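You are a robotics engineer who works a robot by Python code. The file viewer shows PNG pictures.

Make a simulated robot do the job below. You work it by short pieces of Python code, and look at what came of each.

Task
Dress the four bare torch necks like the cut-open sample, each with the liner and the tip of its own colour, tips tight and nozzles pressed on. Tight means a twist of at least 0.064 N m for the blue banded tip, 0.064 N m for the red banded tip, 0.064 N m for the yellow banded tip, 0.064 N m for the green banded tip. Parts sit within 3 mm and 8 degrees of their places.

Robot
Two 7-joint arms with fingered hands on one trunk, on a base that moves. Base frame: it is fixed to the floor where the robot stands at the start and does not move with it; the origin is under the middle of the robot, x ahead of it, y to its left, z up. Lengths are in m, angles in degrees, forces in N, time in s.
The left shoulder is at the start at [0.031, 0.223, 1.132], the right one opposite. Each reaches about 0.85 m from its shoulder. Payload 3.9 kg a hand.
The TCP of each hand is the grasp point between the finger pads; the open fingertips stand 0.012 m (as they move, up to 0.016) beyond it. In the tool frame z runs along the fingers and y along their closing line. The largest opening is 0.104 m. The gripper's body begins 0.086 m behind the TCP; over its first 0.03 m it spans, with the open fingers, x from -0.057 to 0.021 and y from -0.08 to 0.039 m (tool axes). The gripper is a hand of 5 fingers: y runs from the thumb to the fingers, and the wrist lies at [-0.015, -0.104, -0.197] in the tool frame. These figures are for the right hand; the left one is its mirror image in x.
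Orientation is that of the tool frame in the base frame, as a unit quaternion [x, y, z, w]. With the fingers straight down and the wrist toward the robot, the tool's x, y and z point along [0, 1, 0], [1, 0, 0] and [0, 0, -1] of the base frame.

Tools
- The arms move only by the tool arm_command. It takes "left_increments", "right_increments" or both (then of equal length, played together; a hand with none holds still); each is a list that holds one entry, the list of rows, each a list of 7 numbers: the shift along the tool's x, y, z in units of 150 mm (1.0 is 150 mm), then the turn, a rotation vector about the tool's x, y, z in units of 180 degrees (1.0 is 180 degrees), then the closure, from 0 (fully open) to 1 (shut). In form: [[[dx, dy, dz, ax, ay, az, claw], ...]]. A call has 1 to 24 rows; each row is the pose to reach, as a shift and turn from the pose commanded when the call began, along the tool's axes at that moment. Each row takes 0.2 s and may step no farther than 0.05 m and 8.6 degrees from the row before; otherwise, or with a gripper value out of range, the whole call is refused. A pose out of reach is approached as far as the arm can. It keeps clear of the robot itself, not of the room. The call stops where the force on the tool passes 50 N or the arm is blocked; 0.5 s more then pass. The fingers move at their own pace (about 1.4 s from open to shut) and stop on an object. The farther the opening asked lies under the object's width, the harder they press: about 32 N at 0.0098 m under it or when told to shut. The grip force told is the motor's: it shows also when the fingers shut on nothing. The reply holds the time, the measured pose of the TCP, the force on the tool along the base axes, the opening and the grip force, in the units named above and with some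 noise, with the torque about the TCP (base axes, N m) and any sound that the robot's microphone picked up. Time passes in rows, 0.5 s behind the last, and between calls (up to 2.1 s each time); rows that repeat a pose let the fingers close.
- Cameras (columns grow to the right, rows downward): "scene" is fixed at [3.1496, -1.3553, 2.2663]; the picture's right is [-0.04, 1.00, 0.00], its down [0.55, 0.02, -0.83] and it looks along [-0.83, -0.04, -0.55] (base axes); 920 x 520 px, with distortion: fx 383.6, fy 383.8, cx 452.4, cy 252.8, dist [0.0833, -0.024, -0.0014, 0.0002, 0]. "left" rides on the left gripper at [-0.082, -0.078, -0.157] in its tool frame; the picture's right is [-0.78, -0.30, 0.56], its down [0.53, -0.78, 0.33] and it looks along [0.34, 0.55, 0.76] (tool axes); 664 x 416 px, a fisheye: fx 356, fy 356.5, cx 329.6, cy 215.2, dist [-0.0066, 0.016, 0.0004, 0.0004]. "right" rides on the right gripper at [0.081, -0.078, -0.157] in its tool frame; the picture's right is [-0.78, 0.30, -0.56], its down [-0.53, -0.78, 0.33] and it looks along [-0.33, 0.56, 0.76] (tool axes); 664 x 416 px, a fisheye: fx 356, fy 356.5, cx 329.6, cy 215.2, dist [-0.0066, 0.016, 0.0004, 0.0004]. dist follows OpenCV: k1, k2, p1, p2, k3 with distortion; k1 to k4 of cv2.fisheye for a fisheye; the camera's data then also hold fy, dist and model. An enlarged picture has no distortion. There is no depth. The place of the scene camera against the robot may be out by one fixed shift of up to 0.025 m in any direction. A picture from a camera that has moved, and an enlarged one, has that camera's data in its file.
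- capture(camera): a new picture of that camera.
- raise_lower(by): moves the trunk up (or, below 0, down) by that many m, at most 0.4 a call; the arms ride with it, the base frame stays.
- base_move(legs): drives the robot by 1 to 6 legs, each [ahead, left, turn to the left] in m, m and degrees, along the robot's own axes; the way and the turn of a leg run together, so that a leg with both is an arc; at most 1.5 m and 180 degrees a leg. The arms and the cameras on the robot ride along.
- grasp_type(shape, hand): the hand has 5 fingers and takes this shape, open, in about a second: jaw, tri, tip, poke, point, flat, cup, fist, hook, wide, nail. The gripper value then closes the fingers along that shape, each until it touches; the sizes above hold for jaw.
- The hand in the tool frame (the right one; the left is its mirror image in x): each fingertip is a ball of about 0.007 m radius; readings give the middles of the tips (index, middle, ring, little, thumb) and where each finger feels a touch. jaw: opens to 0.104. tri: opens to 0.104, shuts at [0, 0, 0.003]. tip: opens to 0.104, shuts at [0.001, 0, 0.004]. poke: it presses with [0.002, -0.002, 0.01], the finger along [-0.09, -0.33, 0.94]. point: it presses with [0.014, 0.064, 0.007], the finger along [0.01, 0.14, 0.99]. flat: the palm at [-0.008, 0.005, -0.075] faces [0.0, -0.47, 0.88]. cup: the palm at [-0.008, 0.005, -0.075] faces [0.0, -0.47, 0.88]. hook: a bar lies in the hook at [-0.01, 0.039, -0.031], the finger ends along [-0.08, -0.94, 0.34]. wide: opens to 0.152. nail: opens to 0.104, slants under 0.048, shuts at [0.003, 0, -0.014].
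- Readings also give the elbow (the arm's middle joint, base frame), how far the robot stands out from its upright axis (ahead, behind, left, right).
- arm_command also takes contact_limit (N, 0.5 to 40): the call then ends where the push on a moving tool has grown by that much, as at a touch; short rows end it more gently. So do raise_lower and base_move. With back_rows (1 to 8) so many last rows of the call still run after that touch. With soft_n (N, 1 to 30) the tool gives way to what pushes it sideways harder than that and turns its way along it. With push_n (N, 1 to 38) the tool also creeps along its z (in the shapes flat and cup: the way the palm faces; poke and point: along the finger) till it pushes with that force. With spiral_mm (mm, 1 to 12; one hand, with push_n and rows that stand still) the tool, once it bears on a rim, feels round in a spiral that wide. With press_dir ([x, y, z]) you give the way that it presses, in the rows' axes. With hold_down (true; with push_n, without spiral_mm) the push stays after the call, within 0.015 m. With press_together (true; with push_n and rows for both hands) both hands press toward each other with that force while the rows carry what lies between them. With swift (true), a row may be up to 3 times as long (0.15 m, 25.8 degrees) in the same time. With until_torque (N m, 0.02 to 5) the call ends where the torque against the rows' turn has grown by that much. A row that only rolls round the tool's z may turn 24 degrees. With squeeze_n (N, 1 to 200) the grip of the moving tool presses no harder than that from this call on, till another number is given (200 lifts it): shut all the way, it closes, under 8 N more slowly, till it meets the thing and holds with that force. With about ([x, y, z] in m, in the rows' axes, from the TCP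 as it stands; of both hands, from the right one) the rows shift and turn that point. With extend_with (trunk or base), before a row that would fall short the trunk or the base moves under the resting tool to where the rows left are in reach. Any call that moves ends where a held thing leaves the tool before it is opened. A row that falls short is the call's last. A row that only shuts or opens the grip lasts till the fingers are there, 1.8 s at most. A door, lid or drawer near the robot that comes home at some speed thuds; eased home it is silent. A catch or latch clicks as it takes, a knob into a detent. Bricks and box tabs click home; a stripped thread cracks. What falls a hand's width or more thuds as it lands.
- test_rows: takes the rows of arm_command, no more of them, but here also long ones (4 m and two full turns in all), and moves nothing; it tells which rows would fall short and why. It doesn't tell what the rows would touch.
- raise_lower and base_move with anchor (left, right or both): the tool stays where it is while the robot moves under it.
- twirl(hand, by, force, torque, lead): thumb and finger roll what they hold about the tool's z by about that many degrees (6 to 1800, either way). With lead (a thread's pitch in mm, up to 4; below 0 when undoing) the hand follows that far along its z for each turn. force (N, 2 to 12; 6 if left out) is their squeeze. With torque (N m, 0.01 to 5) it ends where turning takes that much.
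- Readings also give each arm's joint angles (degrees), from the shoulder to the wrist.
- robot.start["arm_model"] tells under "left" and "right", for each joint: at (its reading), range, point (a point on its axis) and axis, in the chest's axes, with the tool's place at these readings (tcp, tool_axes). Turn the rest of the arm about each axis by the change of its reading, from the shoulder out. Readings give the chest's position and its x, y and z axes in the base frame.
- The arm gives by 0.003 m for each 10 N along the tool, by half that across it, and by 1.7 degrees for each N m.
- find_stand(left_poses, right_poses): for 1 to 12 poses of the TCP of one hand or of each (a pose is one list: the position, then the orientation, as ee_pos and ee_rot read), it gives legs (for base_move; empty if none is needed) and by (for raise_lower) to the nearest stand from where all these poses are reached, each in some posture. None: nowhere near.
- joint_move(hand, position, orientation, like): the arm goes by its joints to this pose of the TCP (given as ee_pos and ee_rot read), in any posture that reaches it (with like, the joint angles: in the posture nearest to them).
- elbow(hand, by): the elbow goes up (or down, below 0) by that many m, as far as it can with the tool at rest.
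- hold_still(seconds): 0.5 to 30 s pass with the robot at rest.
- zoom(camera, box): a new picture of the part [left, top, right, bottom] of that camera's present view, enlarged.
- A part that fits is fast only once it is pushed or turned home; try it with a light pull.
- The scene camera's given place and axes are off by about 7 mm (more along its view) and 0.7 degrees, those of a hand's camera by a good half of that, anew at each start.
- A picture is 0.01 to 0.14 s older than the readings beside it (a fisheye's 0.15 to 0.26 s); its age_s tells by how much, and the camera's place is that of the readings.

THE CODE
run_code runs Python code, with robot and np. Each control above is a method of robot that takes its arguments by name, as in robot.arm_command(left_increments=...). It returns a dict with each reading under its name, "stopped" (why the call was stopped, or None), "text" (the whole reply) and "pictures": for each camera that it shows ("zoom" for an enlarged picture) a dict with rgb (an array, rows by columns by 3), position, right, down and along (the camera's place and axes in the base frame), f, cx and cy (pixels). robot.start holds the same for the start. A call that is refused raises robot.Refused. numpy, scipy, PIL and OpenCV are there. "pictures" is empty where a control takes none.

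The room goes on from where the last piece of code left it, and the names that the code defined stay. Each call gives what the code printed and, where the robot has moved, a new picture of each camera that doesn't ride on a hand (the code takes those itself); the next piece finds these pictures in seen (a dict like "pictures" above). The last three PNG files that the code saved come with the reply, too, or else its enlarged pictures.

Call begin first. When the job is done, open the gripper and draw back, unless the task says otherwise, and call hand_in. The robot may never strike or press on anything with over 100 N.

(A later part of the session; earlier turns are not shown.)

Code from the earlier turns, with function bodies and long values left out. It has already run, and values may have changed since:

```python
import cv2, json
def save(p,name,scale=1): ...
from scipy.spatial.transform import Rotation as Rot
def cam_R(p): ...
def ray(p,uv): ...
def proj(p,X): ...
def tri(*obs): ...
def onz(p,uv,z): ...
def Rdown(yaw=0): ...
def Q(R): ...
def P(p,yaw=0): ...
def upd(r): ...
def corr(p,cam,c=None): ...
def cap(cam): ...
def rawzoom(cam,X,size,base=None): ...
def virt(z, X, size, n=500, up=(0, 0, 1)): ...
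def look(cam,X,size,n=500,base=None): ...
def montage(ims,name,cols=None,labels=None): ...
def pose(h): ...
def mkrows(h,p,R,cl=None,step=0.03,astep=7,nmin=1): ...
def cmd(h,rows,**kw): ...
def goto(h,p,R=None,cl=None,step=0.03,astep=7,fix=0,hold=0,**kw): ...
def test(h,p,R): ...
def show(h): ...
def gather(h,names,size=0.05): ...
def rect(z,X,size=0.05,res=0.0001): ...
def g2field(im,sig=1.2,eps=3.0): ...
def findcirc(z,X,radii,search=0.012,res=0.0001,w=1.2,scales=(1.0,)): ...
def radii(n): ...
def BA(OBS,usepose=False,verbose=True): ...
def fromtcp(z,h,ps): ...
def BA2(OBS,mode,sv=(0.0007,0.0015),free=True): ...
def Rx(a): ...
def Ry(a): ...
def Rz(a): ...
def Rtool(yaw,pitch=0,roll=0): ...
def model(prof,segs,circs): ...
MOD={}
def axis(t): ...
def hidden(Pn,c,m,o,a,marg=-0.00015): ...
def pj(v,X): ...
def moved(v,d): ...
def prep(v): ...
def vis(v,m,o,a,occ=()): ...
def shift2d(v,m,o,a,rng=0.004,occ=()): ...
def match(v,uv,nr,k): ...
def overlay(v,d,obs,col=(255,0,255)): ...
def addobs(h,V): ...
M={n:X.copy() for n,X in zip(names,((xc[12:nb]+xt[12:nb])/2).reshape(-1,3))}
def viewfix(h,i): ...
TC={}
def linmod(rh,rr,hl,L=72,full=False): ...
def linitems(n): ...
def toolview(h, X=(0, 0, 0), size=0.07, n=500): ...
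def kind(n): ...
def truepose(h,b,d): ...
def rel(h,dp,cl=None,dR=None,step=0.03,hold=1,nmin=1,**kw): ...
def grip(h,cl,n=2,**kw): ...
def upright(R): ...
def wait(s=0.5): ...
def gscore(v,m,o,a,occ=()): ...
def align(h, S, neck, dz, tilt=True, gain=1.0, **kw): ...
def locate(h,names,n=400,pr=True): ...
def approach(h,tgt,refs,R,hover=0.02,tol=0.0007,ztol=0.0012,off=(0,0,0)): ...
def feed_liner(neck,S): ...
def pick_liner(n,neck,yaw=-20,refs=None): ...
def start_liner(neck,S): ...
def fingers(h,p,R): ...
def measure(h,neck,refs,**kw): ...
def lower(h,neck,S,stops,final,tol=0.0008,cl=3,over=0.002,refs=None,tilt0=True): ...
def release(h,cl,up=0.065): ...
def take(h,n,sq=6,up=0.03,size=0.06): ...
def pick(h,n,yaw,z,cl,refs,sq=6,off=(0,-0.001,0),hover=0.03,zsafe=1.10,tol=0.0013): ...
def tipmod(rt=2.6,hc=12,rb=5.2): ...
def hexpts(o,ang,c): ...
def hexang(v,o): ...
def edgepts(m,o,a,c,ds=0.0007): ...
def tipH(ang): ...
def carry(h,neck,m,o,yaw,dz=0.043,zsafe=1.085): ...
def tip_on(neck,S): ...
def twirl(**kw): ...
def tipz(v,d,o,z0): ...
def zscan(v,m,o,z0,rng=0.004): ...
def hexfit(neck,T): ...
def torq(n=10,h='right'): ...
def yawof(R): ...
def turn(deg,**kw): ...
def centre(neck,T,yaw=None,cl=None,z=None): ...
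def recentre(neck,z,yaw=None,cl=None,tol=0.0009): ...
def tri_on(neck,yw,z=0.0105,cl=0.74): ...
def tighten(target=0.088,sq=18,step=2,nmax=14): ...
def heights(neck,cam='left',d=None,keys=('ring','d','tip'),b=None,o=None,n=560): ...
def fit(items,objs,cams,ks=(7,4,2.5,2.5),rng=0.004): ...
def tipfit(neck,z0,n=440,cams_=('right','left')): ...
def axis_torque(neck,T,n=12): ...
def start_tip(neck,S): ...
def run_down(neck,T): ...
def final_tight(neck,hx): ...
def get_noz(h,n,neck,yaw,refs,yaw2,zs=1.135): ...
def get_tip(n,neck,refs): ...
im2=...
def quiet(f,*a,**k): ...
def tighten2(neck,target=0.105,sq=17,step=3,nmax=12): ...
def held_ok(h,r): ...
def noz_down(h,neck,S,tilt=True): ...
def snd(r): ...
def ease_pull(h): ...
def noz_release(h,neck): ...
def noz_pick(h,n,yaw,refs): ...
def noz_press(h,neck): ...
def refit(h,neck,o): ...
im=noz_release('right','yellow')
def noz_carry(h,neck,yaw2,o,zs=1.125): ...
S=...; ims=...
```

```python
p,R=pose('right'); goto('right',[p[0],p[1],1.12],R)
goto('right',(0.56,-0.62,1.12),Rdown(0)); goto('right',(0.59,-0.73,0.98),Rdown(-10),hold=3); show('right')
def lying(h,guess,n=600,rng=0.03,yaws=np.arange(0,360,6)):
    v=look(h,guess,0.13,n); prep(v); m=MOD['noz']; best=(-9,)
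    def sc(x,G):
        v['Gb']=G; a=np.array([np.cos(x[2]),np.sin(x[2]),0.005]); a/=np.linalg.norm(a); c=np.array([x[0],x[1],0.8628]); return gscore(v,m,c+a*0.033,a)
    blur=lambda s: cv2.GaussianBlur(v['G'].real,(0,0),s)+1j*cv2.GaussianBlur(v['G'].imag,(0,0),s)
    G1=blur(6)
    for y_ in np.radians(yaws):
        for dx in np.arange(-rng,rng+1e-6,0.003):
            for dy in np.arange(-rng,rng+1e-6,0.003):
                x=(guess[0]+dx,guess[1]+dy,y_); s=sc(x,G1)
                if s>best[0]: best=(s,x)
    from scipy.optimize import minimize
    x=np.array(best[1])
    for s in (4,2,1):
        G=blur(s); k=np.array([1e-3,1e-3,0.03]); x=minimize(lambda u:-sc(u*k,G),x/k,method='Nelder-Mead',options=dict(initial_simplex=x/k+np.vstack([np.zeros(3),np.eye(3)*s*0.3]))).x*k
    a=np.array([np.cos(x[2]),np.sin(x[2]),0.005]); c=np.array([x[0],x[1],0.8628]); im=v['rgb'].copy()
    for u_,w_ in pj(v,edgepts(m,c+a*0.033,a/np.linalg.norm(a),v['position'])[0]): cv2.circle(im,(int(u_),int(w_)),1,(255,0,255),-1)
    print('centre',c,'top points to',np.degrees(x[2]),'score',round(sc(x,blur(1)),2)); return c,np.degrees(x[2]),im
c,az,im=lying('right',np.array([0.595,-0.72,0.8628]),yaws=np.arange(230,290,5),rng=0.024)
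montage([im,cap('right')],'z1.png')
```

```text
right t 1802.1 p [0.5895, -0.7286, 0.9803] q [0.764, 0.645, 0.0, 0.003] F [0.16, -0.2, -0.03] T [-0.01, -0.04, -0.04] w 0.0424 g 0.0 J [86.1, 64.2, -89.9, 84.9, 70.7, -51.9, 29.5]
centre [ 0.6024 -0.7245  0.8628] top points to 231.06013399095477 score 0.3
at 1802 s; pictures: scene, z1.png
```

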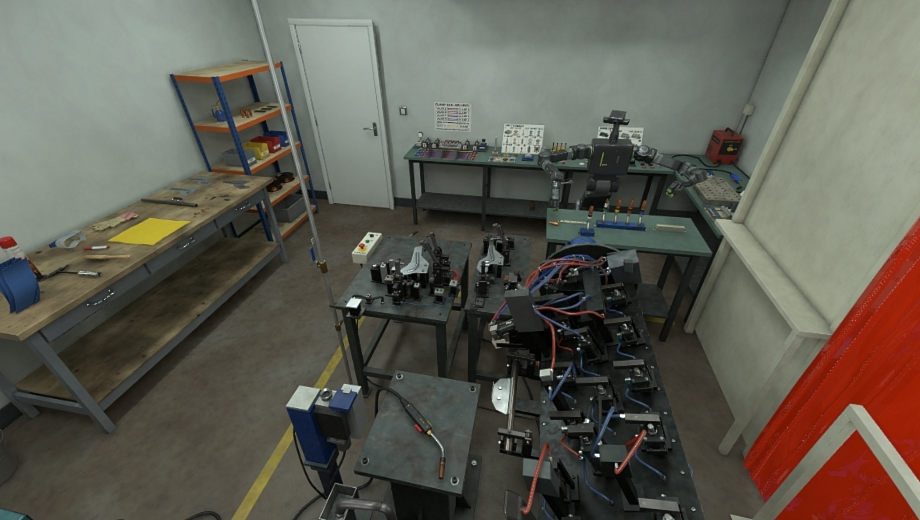

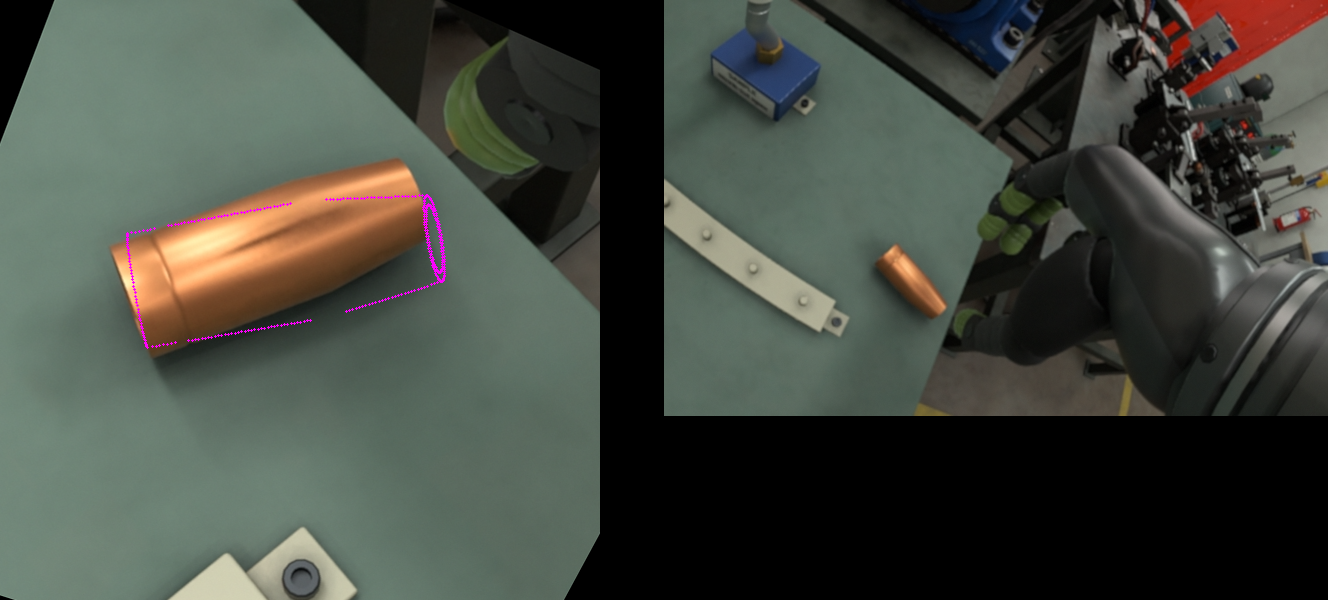

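```python
v=look('right',np.array([0.595,-0.72,0.8628]),0.13,600)
A_=onz(v,(131,301),0.8628); B_=onz(v,(416,197),0.8628); print(A_,B_,np.linalg.norm(A_-B_))
az0=np.degrees(np.arctan2(*(B_-A_)[1::-1]))
c,az,im=lying('right',(A_+B_)/2,yaws=az0+np.arange(-4,5,2),rng=0.003); montage([im],'z1.png')
def Rinv(yaw): # index side down, fingers level, pointing to yaw
    z=np.array([np.cos(np.radians(yaw)),np.sin(np.radians(yaw)),0]); x=np.array([0,0,-1.]); return np.array([x,np.cross(z,x),z]).T
for yw in (-20,0,20,40):
    r=robot.find_stand(right_poses=[[float(v) for v in M['green']+[0,0,z]]+Q(Rinv(yw)) for z in (0.0,0.08)]); print(yw,r['text'].replace('\n',' '))
for yw in (-20,0,20):
    rows=mkrows('right',np.array([0.56,-0.58,1.06]),Rinv(yw),step=0.06,astep=8)
    print(yw,len(rows),robot.test_rows(right_increments=[rows])['text'])
```

```text
[ 0.6226 -0.6961  0.8628] [ 0.5912 -0.7557  0.8628] 0.06736318091381975
centre [ 0.6045 -0.7237  0.8628] top points to -118.0761572541845 score 0.35
-20 legs: [] by: 0.0
0 legs: [] by: 0.0
20 legs: [] by: 0.0
40 legs: [] by: 0.0
-20 15 every row is in reach
right fingertips at the last pose, as now bent (base frame): [[0.575, -0.558, 1.051], [0.575, -0.558, 1.068], [0.507, -0.57, 1.085], [0.5, -0.569, 1.096], [0.554, -0.611, 1.06]]
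0 16 every row is in reach
right fingertips at the last pose, as now bent (base frame): [[0.565, -0.554, 1.051], [0.565, -0.555, 1.068], [0.506, -0.589, 1.085], [0.499, -0.59, 1.096], [0.564, -0.611, 1.06]]
20 18 every row is in reach
right fingertips at the last pose, as now bent (base frame): [[0.555, -0.555, 1.051], [0.556, -0.555, 1.068], [0.512, -0.608, 1.085], [0.506, -0.611, 1.096], [0.574, -0.609, 1.06]]
at 1802 s; pictures: scene, z1.png
```

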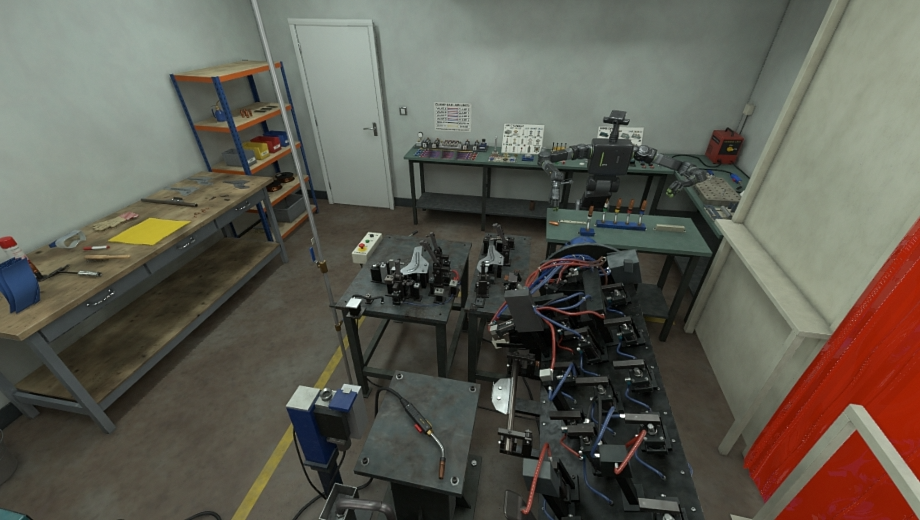

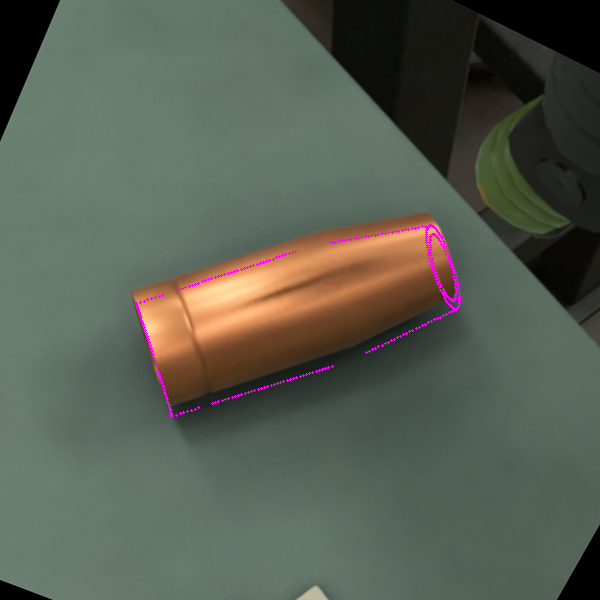

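```python
_look=look
def copper(v):
    f=v['rgb'].astype(np.float32); k=np.clip(((f[...,0]-f[...,1])/(f.sum(2)/3+10)+0.05)*900,1,200).astype(np.uint8); q=dict(v); q['rgb']=np.dstack([k,k,k]); return q
def lying(h,c0,az0,n=500):
    from scipy.optimize import minimize
    v0=look(h,c0,0.11,n); v=copper(v0); prep(v); m=model([(0,9.6),(-26,13.0),(-58,12.7),(-66,12.6)],[(-1,9.73,-22,12.5),(-30,12.95,-57,12.7),(-60,12.6,-65,12.6)],[(0,9.6,'full'),(-66,12.6,'full')])
    def sc(x,G):
        v['Gb']=G; a=np.array([np.cos(x[2]),np.sin(x[2]),0.005]); a/=np.linalg.norm(a); c=np.array([x[0],x[1],0.8628]); return gscore(v,m,c+a*0.033,a)
    blur=lambda s: cv2.GaussianBlur(v['G'].real,(0,0),s)+1j*cv2.GaussianBlur(v['G'].imag,(0,0),s)
    x=np.array([c0[0],c0[1],np.radians(az0)])
    for s in (8,4,2,1):
        G=blur(s); k=np.array([1e-3,1e-3,0.03]); x=minimize(lambda u:-sc(u*k,G),x/k,method='Nelder-Mead',options=dict(initial_simplex=x/k+np.vstack([np.zeros(3),np.eye(3)*s*0.2]))).x*k
    a=np.array([np.cos(x[2]),np.sin(x[2]),0.005]); c=np.array([x[0],x[1],0.8628]); im=v0['rgb'].copy()
    for u_,w_ in pj(v,edgepts(m,c+a*0.033,a/np.linalg.norm(a),v['position'])[0]): cv2.circle(im,(int(u_),int(w_)),1,(255,0,255),-1)
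    p,R=truepose(h,v0['raw'],np.zeros(6))
    print('centre',c,'top points to %.1f'%np.degrees(x[2]),'score',round(sc(x,blur(1)),2),'TCP',p); return c,np.degrees(x[2]),im,p
c,az,im,_=lying('right',(A_+B_)/2,az0); ims=[im]
PW=np.array([0.56,-0.60,1.08]); RG=Rdown(az+90); RI=Rinv(15)
from scipy.spatial.transform import Slerp
sl=Slerp([0,1],Rot.from_matrix([RG,RI]))
for t in np.linspace(0,1,6):
    R=sl(t).as_matrix(); print(round(t,1),'camera',PW+R@TC['right'][0],'wrist',PW+R@[-0.015,-0.104,-0.197])
goto('right',PW,RG)
for t in (0.33,0.66,1.0):
    R=sl(t).as_matrix(); tx=test('right',PW,R); assert 'every row' in tx,tx
    r=goto('right',PW,R,astep=5); show('right'); print('elbow',r['right_elbow'])
print(test('right',M['green']+[0,0,0.085],RI).split('\n')[0])
ims.append(look('scene',PW+[-0.15,0,0],0.9,500)); montage(ims,'z1.png')
```

```text
centre [ 0.6074 -0.7248  0.8628] top points to -117.7 score 0.77 TCP [ 0.5913 -0.7287  0.9799]
0.0 camera [ 0.5242 -0.4907  1.2385] wrist [ 0.461  -0.5649  1.277 ]
0.2 camera [ 0.451  -0.4764  1.1858] wrist [ 0.4046 -0.5569  1.2344]
0.4 camera [ 0.3944 -0.5032  1.1193] wrist [ 0.3625 -0.5807  1.1824]
0.6 camera [ 0.369  -0.5641  1.0561] wrist [ 0.3455 -0.63    1.1342]
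0.8 camera [ 0.3813 -0.6434  1.0126] wrist [ 0.3579 -0.6923  1.1023]
1.0 camera [ 0.4283 -0.7207  0.9999] wrist [ 0.3966 -0.7514  1.095 ]
right t 1806.3 p [0.5615, -0.5984, 1.0812] q [0.636, 0.709, 0.038, 0.3] F [0.4, 0.0, -0.6] T [0.02, -0.02, 0.0] w 0.0424 g 0.0 J [89.2, 68.4, -91.5, 125.0, 23.2, -60.2, 54.4]
elbow [0.1603, -0.7822, 1.2123]
right t 1808.8 p [0.5592, -0.6021, 1.0797] q [0.307, 0.775, 0.072, 0.548] F [0.2, 1.3, 0.2] T [0.0, 0.0, -0.01] w 0.0424 g 0.0 J [69.4, 80.5, -85.9, 120.4, -44.2, -18.9, 70.8]
elbow [0.0906, -0.7963, 1.1924]
right t 1811.4 p [0.5615, -0.6007, 1.0796] q [-0.093, 0.7, 0.096, 0.702] F [0.2, 0.4, -0.2] T [-0.01, 0.0, -0.01] w 0.0424 g 0.0 J [84.8, 76.4, -104.2, 95.5, -161.2, -44.1, 150.4]
elbow [0.1145, -0.7926, 1.1988]
every row is in reach
at 1811 s; pictures: scene, z1.png
```

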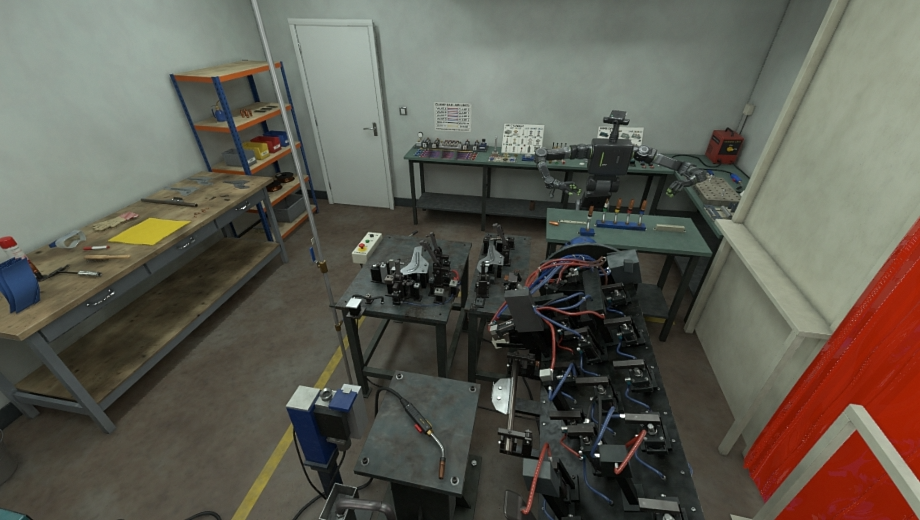

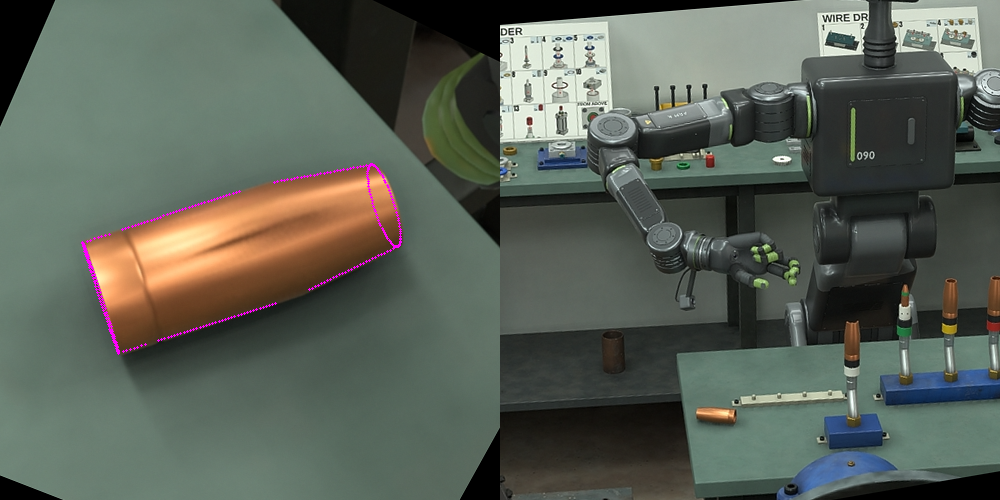

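```python
for yw in (15,5):
    RI=Rinv(yw); pa=M['green']+[0,0,0.085]-RI[:,2]*0.04
    tx=test('right',pa,RI); print(tx.split('\n')[0])
    r=goto('right',pa,RI,step=0.02); show('right'); print(r['right_elbow'])
    tx=test('right',M['green']+[0,0,0.0],RI); print(tx.split('\n')[0])
pb=M['green']+[0,0,0.01]-RI[:,2]*0.04
r=goto('right',pb,RI,step=0.01,hold=2,contact_limit=4); show('right'); print(r['right_elbow'])
montage([cap('right'),look('left',M['green'],0.16,416)],'z1.png')
```

```text
every row is in reach
right t 1814.9 p [0.5589, -0.39, 1.1076] q [-0.092, 0.702, 0.091, 0.701] F [-0.8, 0.3, -0.4] T [0.01, -0.02, -0.01] w 0.0424 g 0.0 J [64.1, 60.2, -77.0, 119.8, -129.7, -2.6, 113.2]
[0.1844, -0.7649, 1.145]
every row is in reach
every row is in reach
right t 1815.8 p [0.556, -0.383, 1.1125] q [-0.033, 0.706, 0.028, 0.707] F [-0.8, -1.0, 0.2] T [-0.04, -0.02, 0.02] w 0.0424 g 0.1 J [34.8, 47.4, -42.4, 126.5, -144.2, 21.6, 113.7]
[0.175, -0.7203, 1.0367]
every row is in reach
right t 1819.5 p [0.5578, -0.3844, 1.0334] q [-0.03, 0.705, 0.031, 0.708] F [0.06, 0.5, -0.03] T [0.02, 0.02, 0.0] w 0.0424 g 0.0 J [24.8, 45.0, -43.5, 119.6, -142.5, 10.9, 102.0]
[0.1458, -0.7058, 1.0042]
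at 1820 s; pictures: scene, z1.png
```

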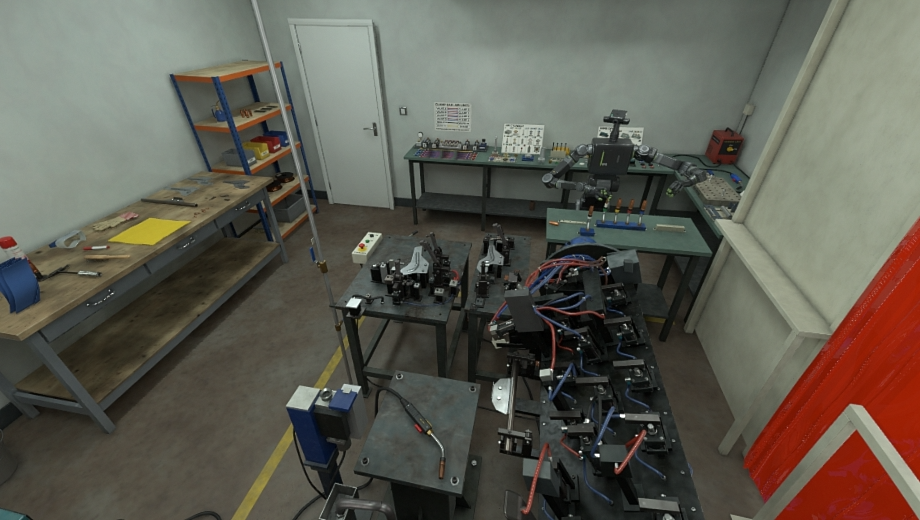

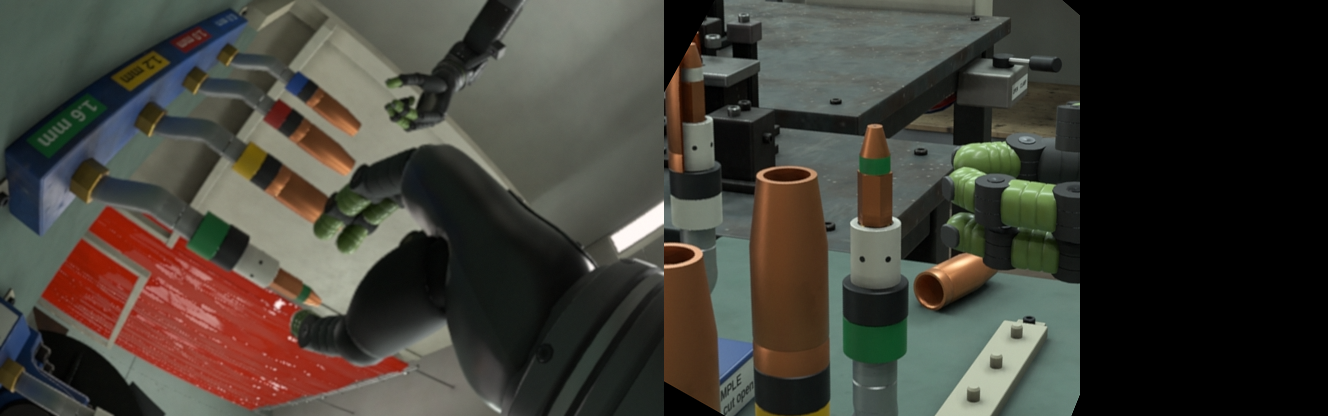

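```python
show('right'); show('left')
print(c, az)
```

```text
right t 1819.5 p [0.5578, -0.3844, 1.0334] q [-0.03, 0.705, 0.031, 0.708] F [0.06, 0.5, -0.03] T [0.02, 0.02, 0.0] w 0.0424 g 0.0 J [24.8, 45.0, -43.5, 119.6, -142.5, 10.9, 102.0]
left t 1819.5 p [0.6424, 0.0009, 1.1018] q [0.931, 0.207, 0.068, 0.294] F [-0.01, -0.13, -0.02] T [0.0, 0.01, 0.03] w 0.0195 g 0.1 J [53.4, 67.4, -40.8, 83.8, 133.6, -56.3, -61.9]
[ 0.6074 -0.7248  0.8628] -117.70648643384824
at 1820 s; pictures: none, as the robot has not moved
```

```python
r=rel('right',(-0.02,0,0.0),step=0.01,contact_limit=4); r=rel('right',(0,0,0.08),step=0.015,contact_limit=4); show('right')
print(test('right',PW,Rinv(15)))
print(PW,RG, sl(0.66).as_matrix())
ims=[cap('right')['rgb'],cap('left')['rgb']]; montage(ims,'z1.png',2)
```

```text
right t 1824.5 p [0.5389, -0.3853, 1.1151] q [-0.029, 0.706, 0.031, 0.707] F [0.2, 0.3, 0.0] T [-0.01, 0.01, 0.0] w 0.0424 g 0.1 J [27.5, 44.6, -34.0, 129.9, -138.0, 25.8, 104.8]
every row is in reach
right fingertips at the last pose, as now bent (base frame): [[0.557, -0.571, 1.07], [0.557, -0.571, 1.087], [0.509, -0.621, 1.104], [0.502, -0.623, 1.115], [0.571, -0.627, 1.079]]
[ 0.56 -0.6   1.08] [[ 0.4649  0.8853  0.    ]
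 [ 0.8853 -0.4649  0.    ]
 [ 0.      0.     -1.    ]] [[-0.2138  0.3942  0.8938]
 [ 0.5522  0.8035 -0.2223]
 [-0.8058  0.4461 -0.3895]]
at 1825 s; pictures: scene, z1.png
```

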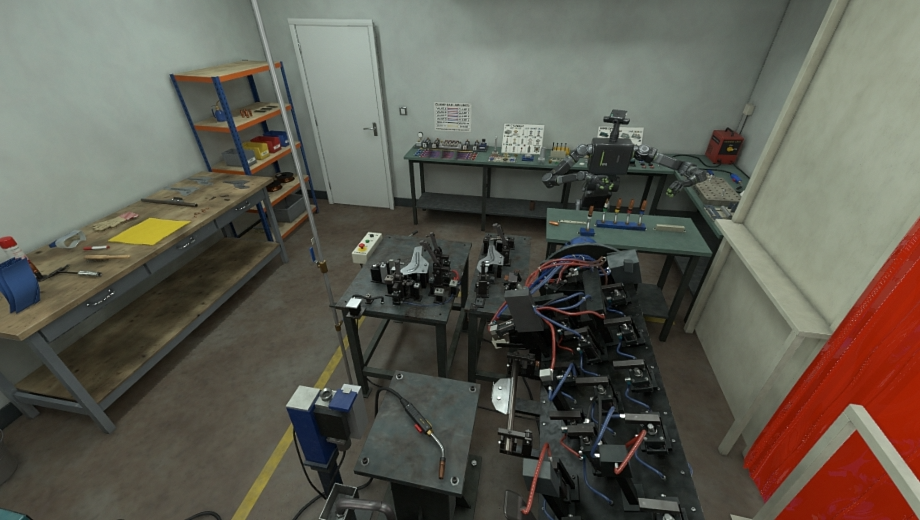

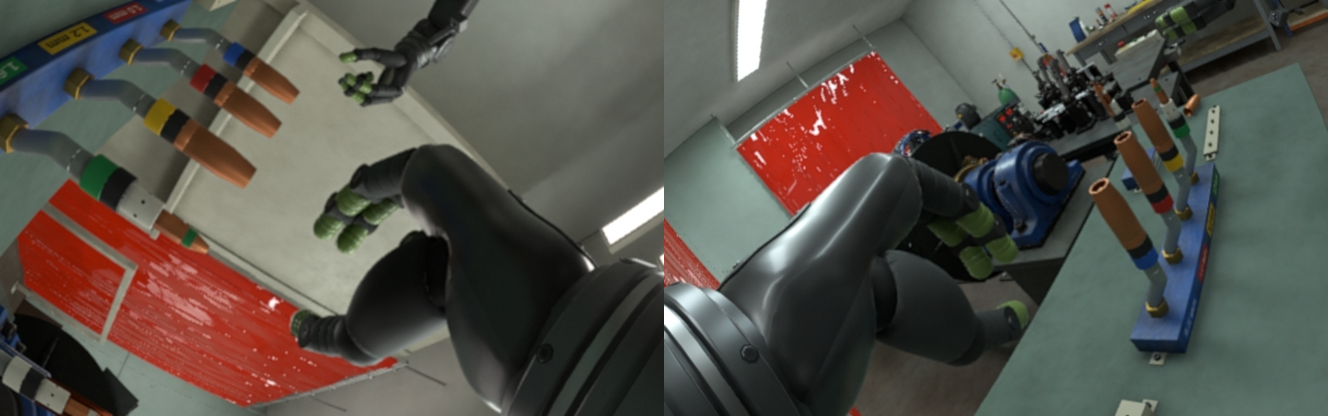

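```python
r=goto('right',PW+[0,0,0.02],Rinv(15),step=0.02,astep=4); show('right')
for s in (0.66,0.33,0.0):
    R_=sl(s).as_matrix()
    t=test('right',PW,R_); print(s,t[:200])
    if 'every row' not in t: break
    r=goto('right',PW,R_,step=0.02,astep=4,hold=1); show('right')
    if r['stopped']: print(r['stopped']); break
```

```text
right t 1828.2 p [0.562, -0.6004, 1.0972] q [-0.092, 0.703, 0.095, 0.699] F [0.9, 0.8, 1.0] T [0.01, 0.01, -0.03] w 0.0425 g 0.0 J [95.2, 76.5, -114.2, 96.4, -159.1, -43.8, 150.8]
0.66 every row is in reach
right fingertips at the last pose, as now bent (base frame): [[0.571, -0.573, 1.085], [0.575, -0.582, 1.099], [0.512, -0.606, 1.12], [0.507, -0.611, 1.131], [0.55, -0.623, 1.067]
right t 1831.3 p [0.5579, -0.5988, 1.082] q [0.306, 0.774, 0.073, 0.55] F [-0.6, -0.5, 0.3] T [0.02, -0.02, 0.0] w 0.0425 g 0.1 J [84.4, 80.5, -102.1, 121.2, -46.9, -21.2, 74.9]
0.33 every row is in reach
right fingertips at the last pose, as now bent (base frame): [[0.587, -0.588, 1.085], [0.587, -0.604, 1.092], [0.528, -0.607, 1.131], [0.524, -0.615, 1.14], [0.536, -0.607, 1.064
right t 1834.4 p [0.5591, -0.5995, 1.0794] q [0.636, 0.71, 0.035, 0.3] F [0.0, -0.3, -0.1] T [0.01, 0.0, 0.0] w 0.0425 g 0.1 J [98.0, 68.0, -103.4, 125.0, 21.4, -58.4, 59.4]
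0.0 every row is in reach
right fingertips at the last pose, as now bent (base frame): [[0.59, -0.606, 1.076], [0.582, -0.621, 1.076], [0.543, -0.62, 1.135], [0.537, -0.629, 1.142], [0.536, -0.587, 1.077]
right t 1837.6 p [0.563, -0.6014, 1.0796] q [0.856, 0.518, 0.003, 0.001] F [0.1, 0.4, -0.3] T [0.0, 0.01, -0.02] w 0.0425 g 0.1 J [101.1, 56.1, -94.8, 105.8, 61.4, -79.4, 72.4]
at 1838 s; pictures: scene
```

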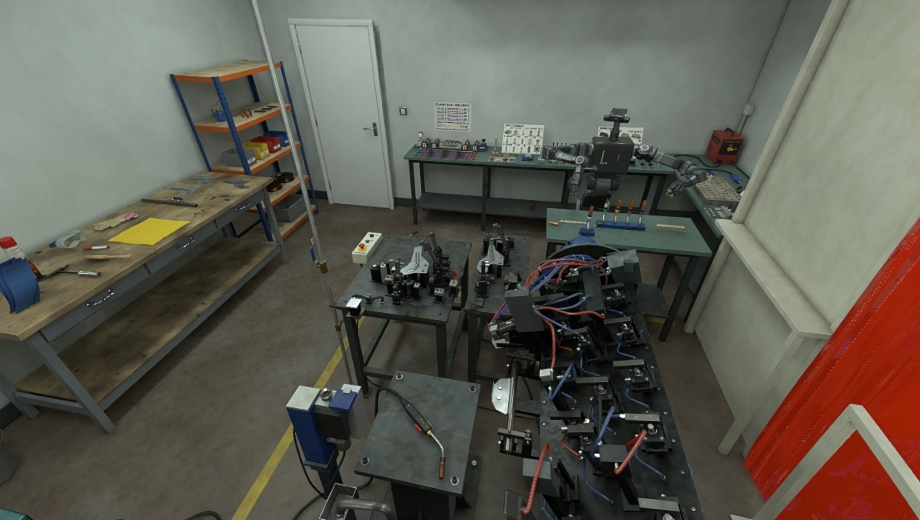

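```python
u=np.array([np.cos(np.radians(az)),np.sin(np.radians(az)),0])
gp=c-0.010*u
tg=np.array([gp[0],gp[1],0.94])
print(test('right',tg,RG)[:200]); print(test('right',np.array([gp[0],gp[1],0.8655]),RG)[:400])
r=goto('right',np.array([gp[0],gp[1],1.0]),RG,cl=0.58,step=0.02)
r=goto('right',tg,RG,cl=0.58,step=0.015,hold=2); show('right')
c1,az1,im,p=lying('right',c,az)
montage([im,cap('right')['rgb']],'z1.png',2)
```

```text
every row is in reach
right fingertips at the last pose, as now bent (base frame): [[0.639, -0.72, 0.936], [0.631, -0.735, 0.936], [0.592, -0.734, 0.995], [0.586, -0.743, 1.002], [0.585, -0.701, 0.937
every row is in reach
right fingertips at the last pose, as now bent (base frame): [[0.639, -0.72, 0.862], [0.631, -0.735, 0.862], [0.592, -0.734, 0.921], [0.586, -0.743, 0.928], [0.585, -0.701, 0.863]]
right t 1841.1 p [0.6128, -0.7169, 0.9402] q [0.857, 0.515, 0.0, -0.003] F [0.13, -0.39, -0.36] T [-0.02, 0.01, 0.0] w 0.044 g 0.1 J [87.3, 55.7, -100.3, 81.2, 58.0, -53.9, 60.0]
centre [ 0.6066 -0.726   0.8628] top points to -117.4 score 0.51 TCP [ 0.6132 -0.7171  0.9417]
at 1841 s; pictures: scene, z1.png
```

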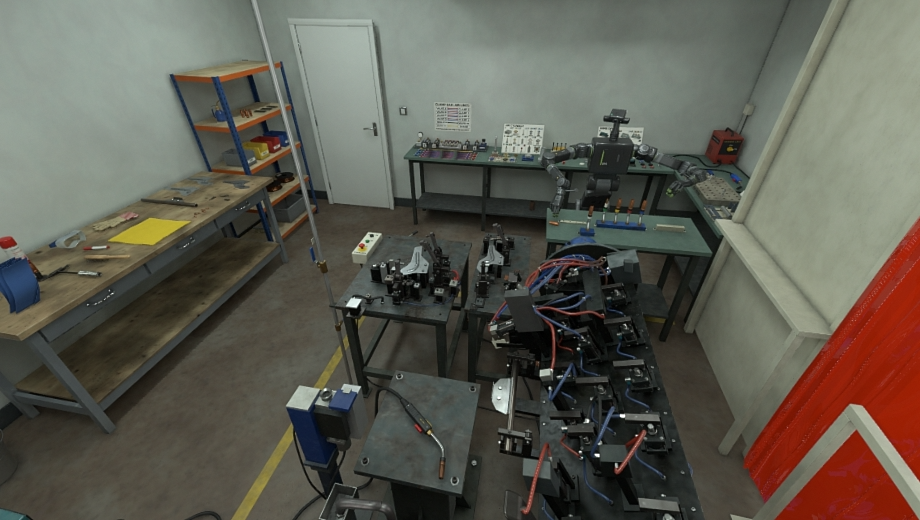

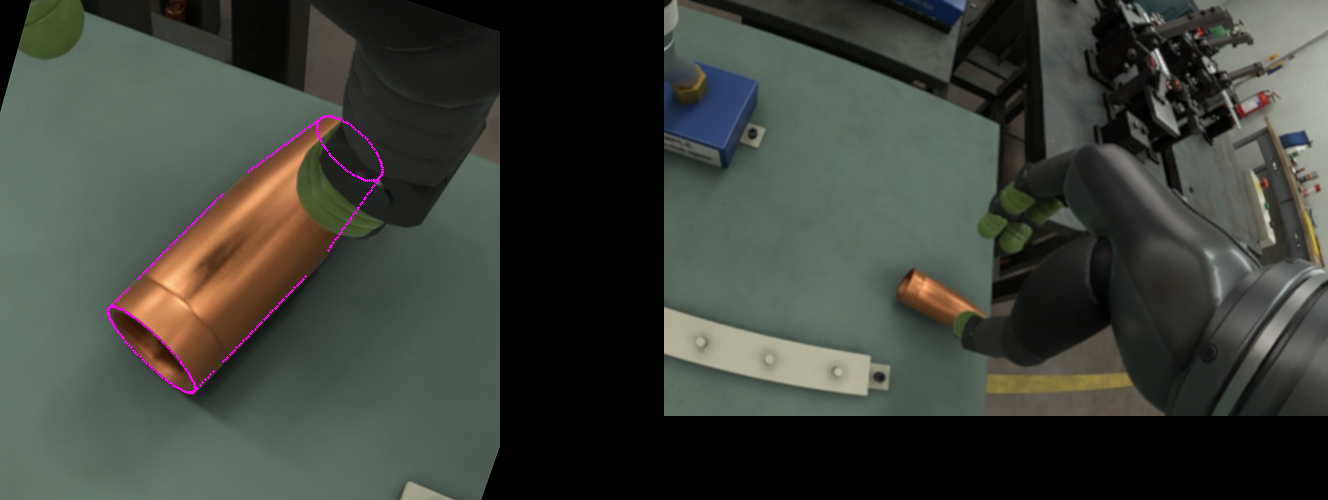

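```python
u=np.array([np.cos(np.radians(az1)),np.sin(np.radians(az1)),0]); gp=c1-0.010*u
e=np.array([gp[0],gp[1],0.895])-p
r=rel('right',e,step=0.008,contact_limit=4,hold=2); show('right')
c2,az2,im,p=lying('right',c1,az1)
u=np.array([np.cos(np.radians(az2)),np.sin(np.radians(az2)),0]); gp=c2-0.010*u
e=np.array([gp[0],gp[1],0.872])-p; print(e)
r=rel('right',e,step=0.005,contact_limit=3,hold=2); show('right'); print(r['stopped'],r['right_touch'])
c3,az3,im2,p=lying('right',c2,az2)
montage([im,im2,cap('right')['rgb']],'z1.png',3)
```

```text
right t 1843.5 p [0.6125, -0.7166, 0.8926] q [0.857, 0.515, 0.0, -0.003] F [0.09, 0.34, 0.11] T [0.0, -0.01, 0.0] w 0.044 g 0.0 J [82.1, 53.8, -102.0, 78.1, 54.2, -48.4, 63.8]
centre [ 0.6075 -0.7266  0.8628] top points to -117.0 score 0.49 TCP [ 0.6118 -0.7178  0.8931]
[ 0.0002  0.0002 -0.0211]
right t 1845.3 p [0.6113, -0.7172, 0.8722] q [0.857, 0.515, 0.001, -0.003] F [0.17, 0.07, -0.1] T [-0.02, -0.01, -0.05] w 0.044 g 0.1 J [79.8, 52.8, -101.9, 76.3, 52.7, -46.4, 64.9]
Traceback (most recent call last):
  File "code108", line 7, in <module>
    r=rel('right',e,step=0.005,contact_limit=3,hold=2); show('right'); print(r['stopped'],r['right_touch'])
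                                                                                          ~^^^^^^^^^^^^^^^
KeyError: 'right_touch'
at 1845 s; pictures: scene, 5069_zoom.png
```

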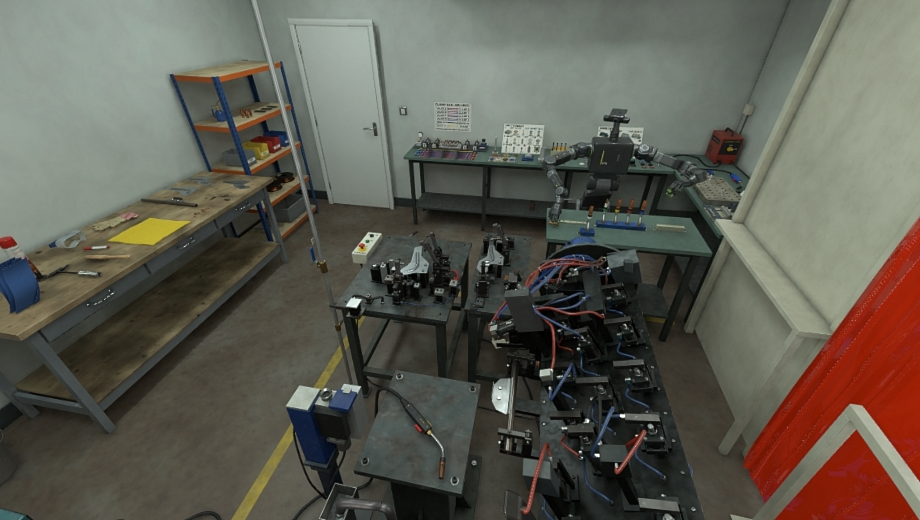

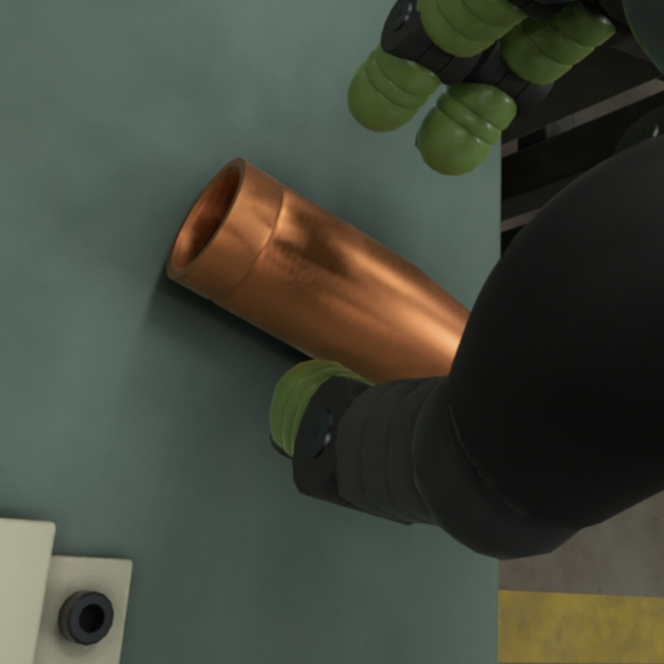

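```python
c3,az3,im2,p=lying('right',c2,az2)
u=np.array([np.cos(np.radians(az3)),np.sin(np.radians(az3)),0]); gp=c3-0.010*u
e=np.array([gp[0],gp[1],0.8650])-p; print(e)
if np.hypot(*e[:2])<0.003:
    r=rel('right',e*[0.8,0.8,1],step=0.003,contact_limit=3,hold=2); show('right'); print(r['stopped'],r.get('right_touch'))
    c4,az4,im3,p=lying('right',c3,az3)
    montage([im2,im3,cap('right')['rgb']],'z1.png',3)
```

```text
centre [ 0.6065 -0.7257  0.8628] top points to -117.1 score 0.46 TCP [ 0.6111 -0.7169  0.8737]
[-0.0001  0.0001 -0.0087]
right t 1846.4 p [0.6111, -0.7169, 0.8636] q [0.857, 0.515, 0.0, -0.003] F [0.24, 0.04, -0.08] T [0.05, -0.05, -0.01] w 0.044 g 0.0 J [78.7, 52.2, -101.8, 75.3, 52.0, -45.5, 65.4]
None None
centre [ 0.6069 -0.7267  0.8628] top points to -117.5 score 0.44 TCP [ 0.612  -0.7179  0.8642]
at 1846 s; pictures: scene, z1.png
```

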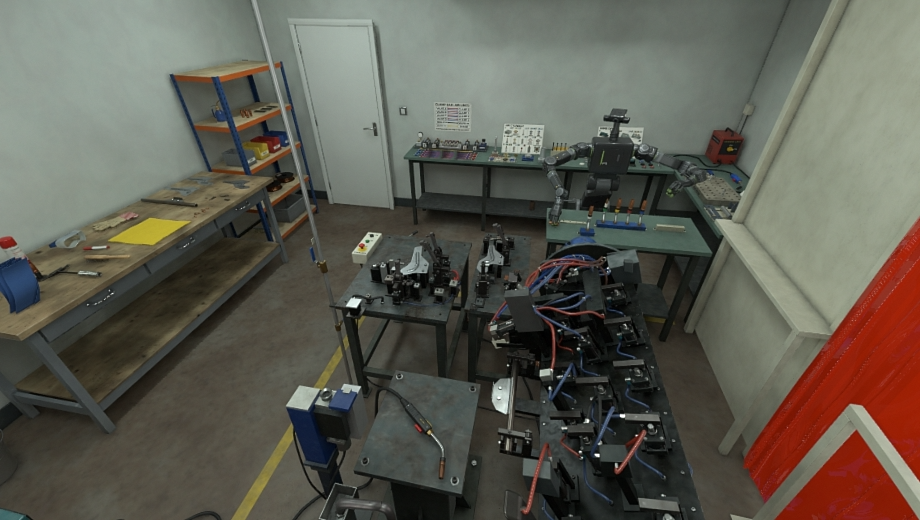

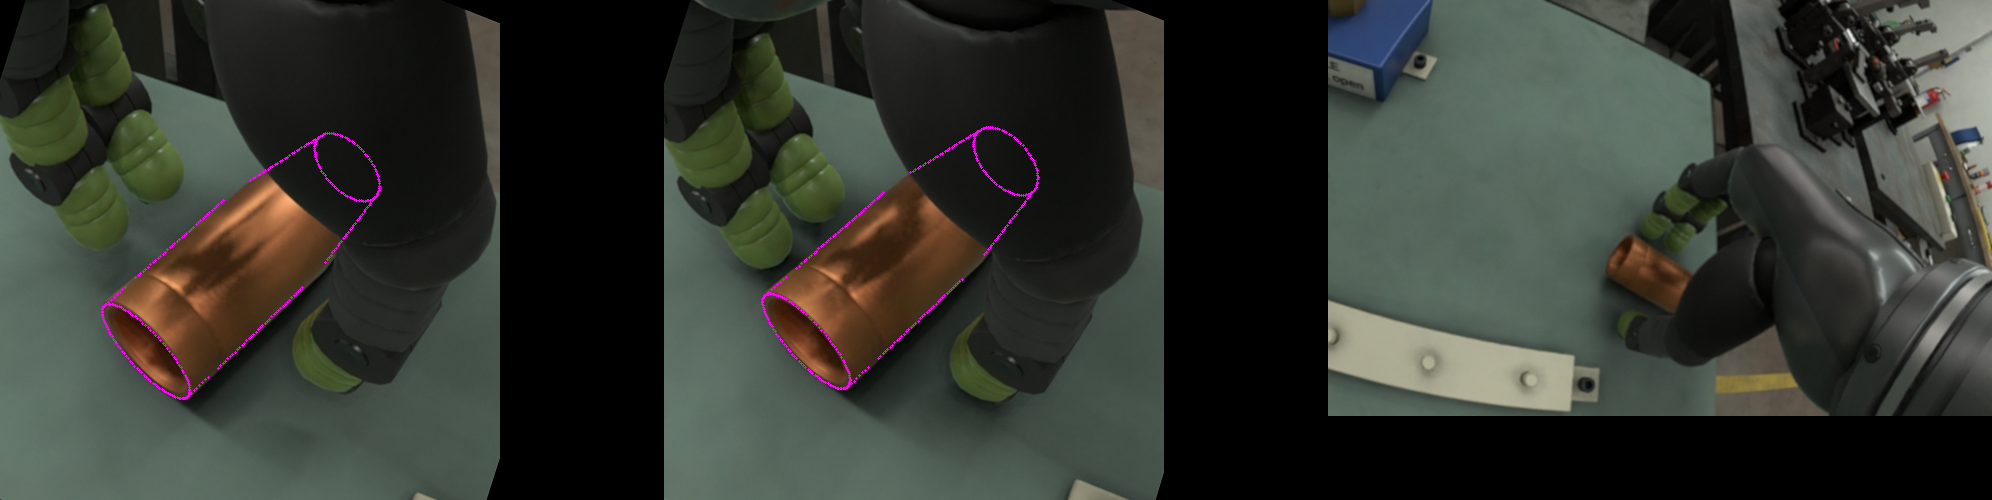

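```python
r=grip('right',0.70,3,squeeze_n=10); print(r.get('right_touch'),r['right_width'])
r=grip('right',1.0,5,squeeze_n=10); show('right'); print(r.get('right_touch'))
a=look('right',c4,0.11,500)['rgb']
r=rel('right',(0,0,0.005),step=0.002,hold=3); show('right'); print(held_ok('right',r),r.get('right_touch'))
b=look('right',c4+[0,0,0.005],0.11,500)['rgb']
r=wait(3); print(r.get('right_touch'),r['right_width'])
d=look('right',c4+[0,0,0.005],0.11,500)['rgb']
montage([a,b,d],'z1.png',3)
```

```text
None 0.0317
right t 1849.9 p [0.6113, -0.7168, 0.8637] q [0.857, 0.515, 0.0, -0.003] F [0.16, 0.17, 0.16] T [-0.01, -0.02, -0.01] w 0.0211 g 9.8 J [78.7, 52.2, -101.8, 75.4, 52.0, -45.5, 65.4]
[[0.0088, 0.0121, 0.0042], [-0.0089, 0.0126, 0.0035], None, None, [0.0008, -0.0127, 0.0036]]
right t 1851.3 p [0.6121, -0.7147, 0.8704] q [0.857, 0.515, 0.001, -0.003] F [0.3, -0.13, -0.67] T [0.0, -0.01, -0.03] w 0.0211 g 9.6 J [79.3, 52.6, -101.5, 76.1, 52.4, -46.3, 65.0]
True [[0.0089, 0.012, 0.0043], [-0.0097, 0.0119, 0.0043], None, None, [0.0002, -0.0129, 0.0029]]
[[0.0076, 0.0116, 0.0031], [-0.0085, 0.012, 0.0042], None, None, [-0.0013, -0.0124, 0.0032]] 0.0214
at 1854 s; pictures: scene, z1.png
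```

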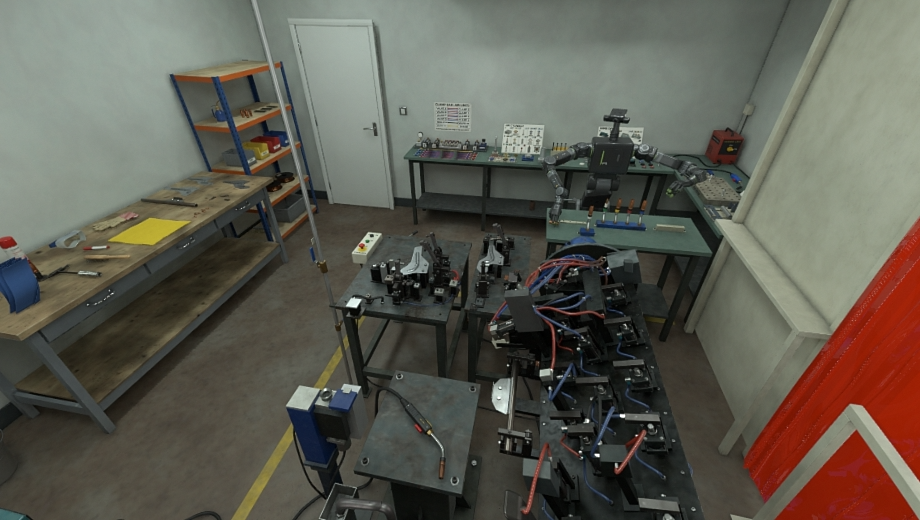

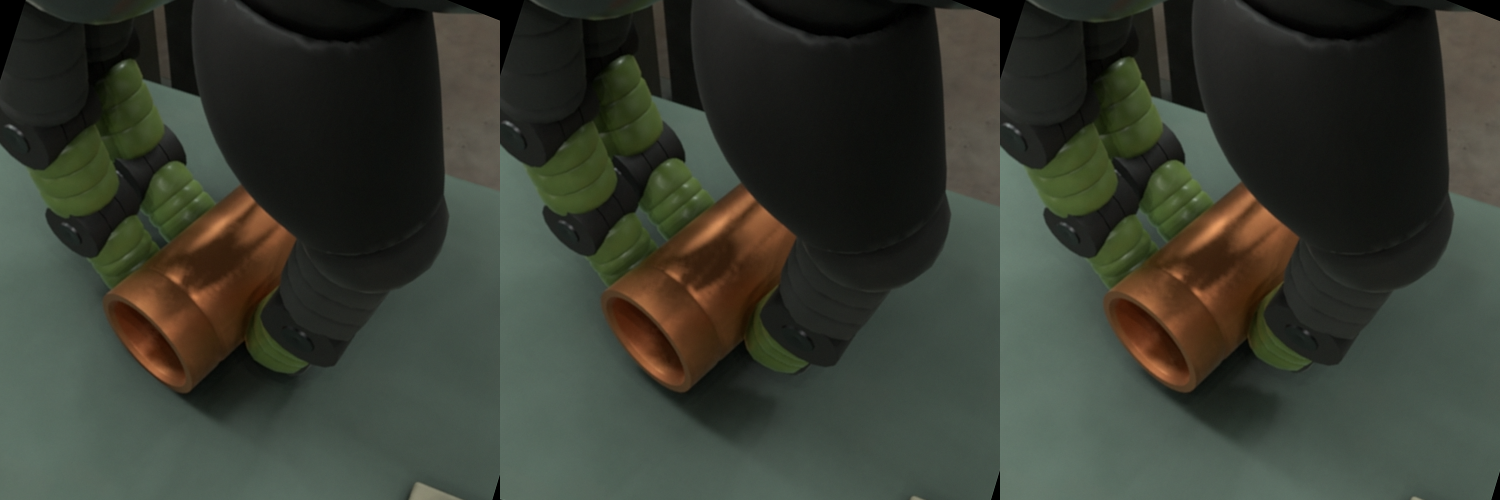

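```python
def inhand(n=420):
    p,R=pose('right'); return look('right',p+R@np.array([-0.005,0,0.003]),0.11,n)['rgb']
ims=[inhand()]
r=rel('right',(0,0.015,0.035),step=0.006,hold=1); ok=held_ok('right',r); ims.append(inhand())
if ok:
    r=goto('right',np.array([0.585,-0.64,0.98]),RG,step=0.012); ok=held_ok('right',r); ims.append(inhand())
if ok:
    r=goto('right',PW,RG,step=0.015,hold=1); ok=held_ok('right',r); ims.append(inhand())
show('right'); print(ok,r.get('right_touch'))
montage(ims,'z1.png',4)
```

```text
right t 1861.2 p [0.5584, -0.5981, 1.0804] q [0.855, 0.519, -0.002, 0.001] F [0.5, -1.0, -0.7] T [0.02, 0.0, -0.01] w 0.0216 g 10.1 J [102.2, 56.0, -95.2, 106.4, 62.2, -80.4, 72.5]
True [[0.0095, 0.0126, 0.0043], [-0.0081, 0.0121, 0.003], None, None, [-0.0003, -0.0131, 0.0027]]
at 1861 s; pictures: scene, z1.png
```

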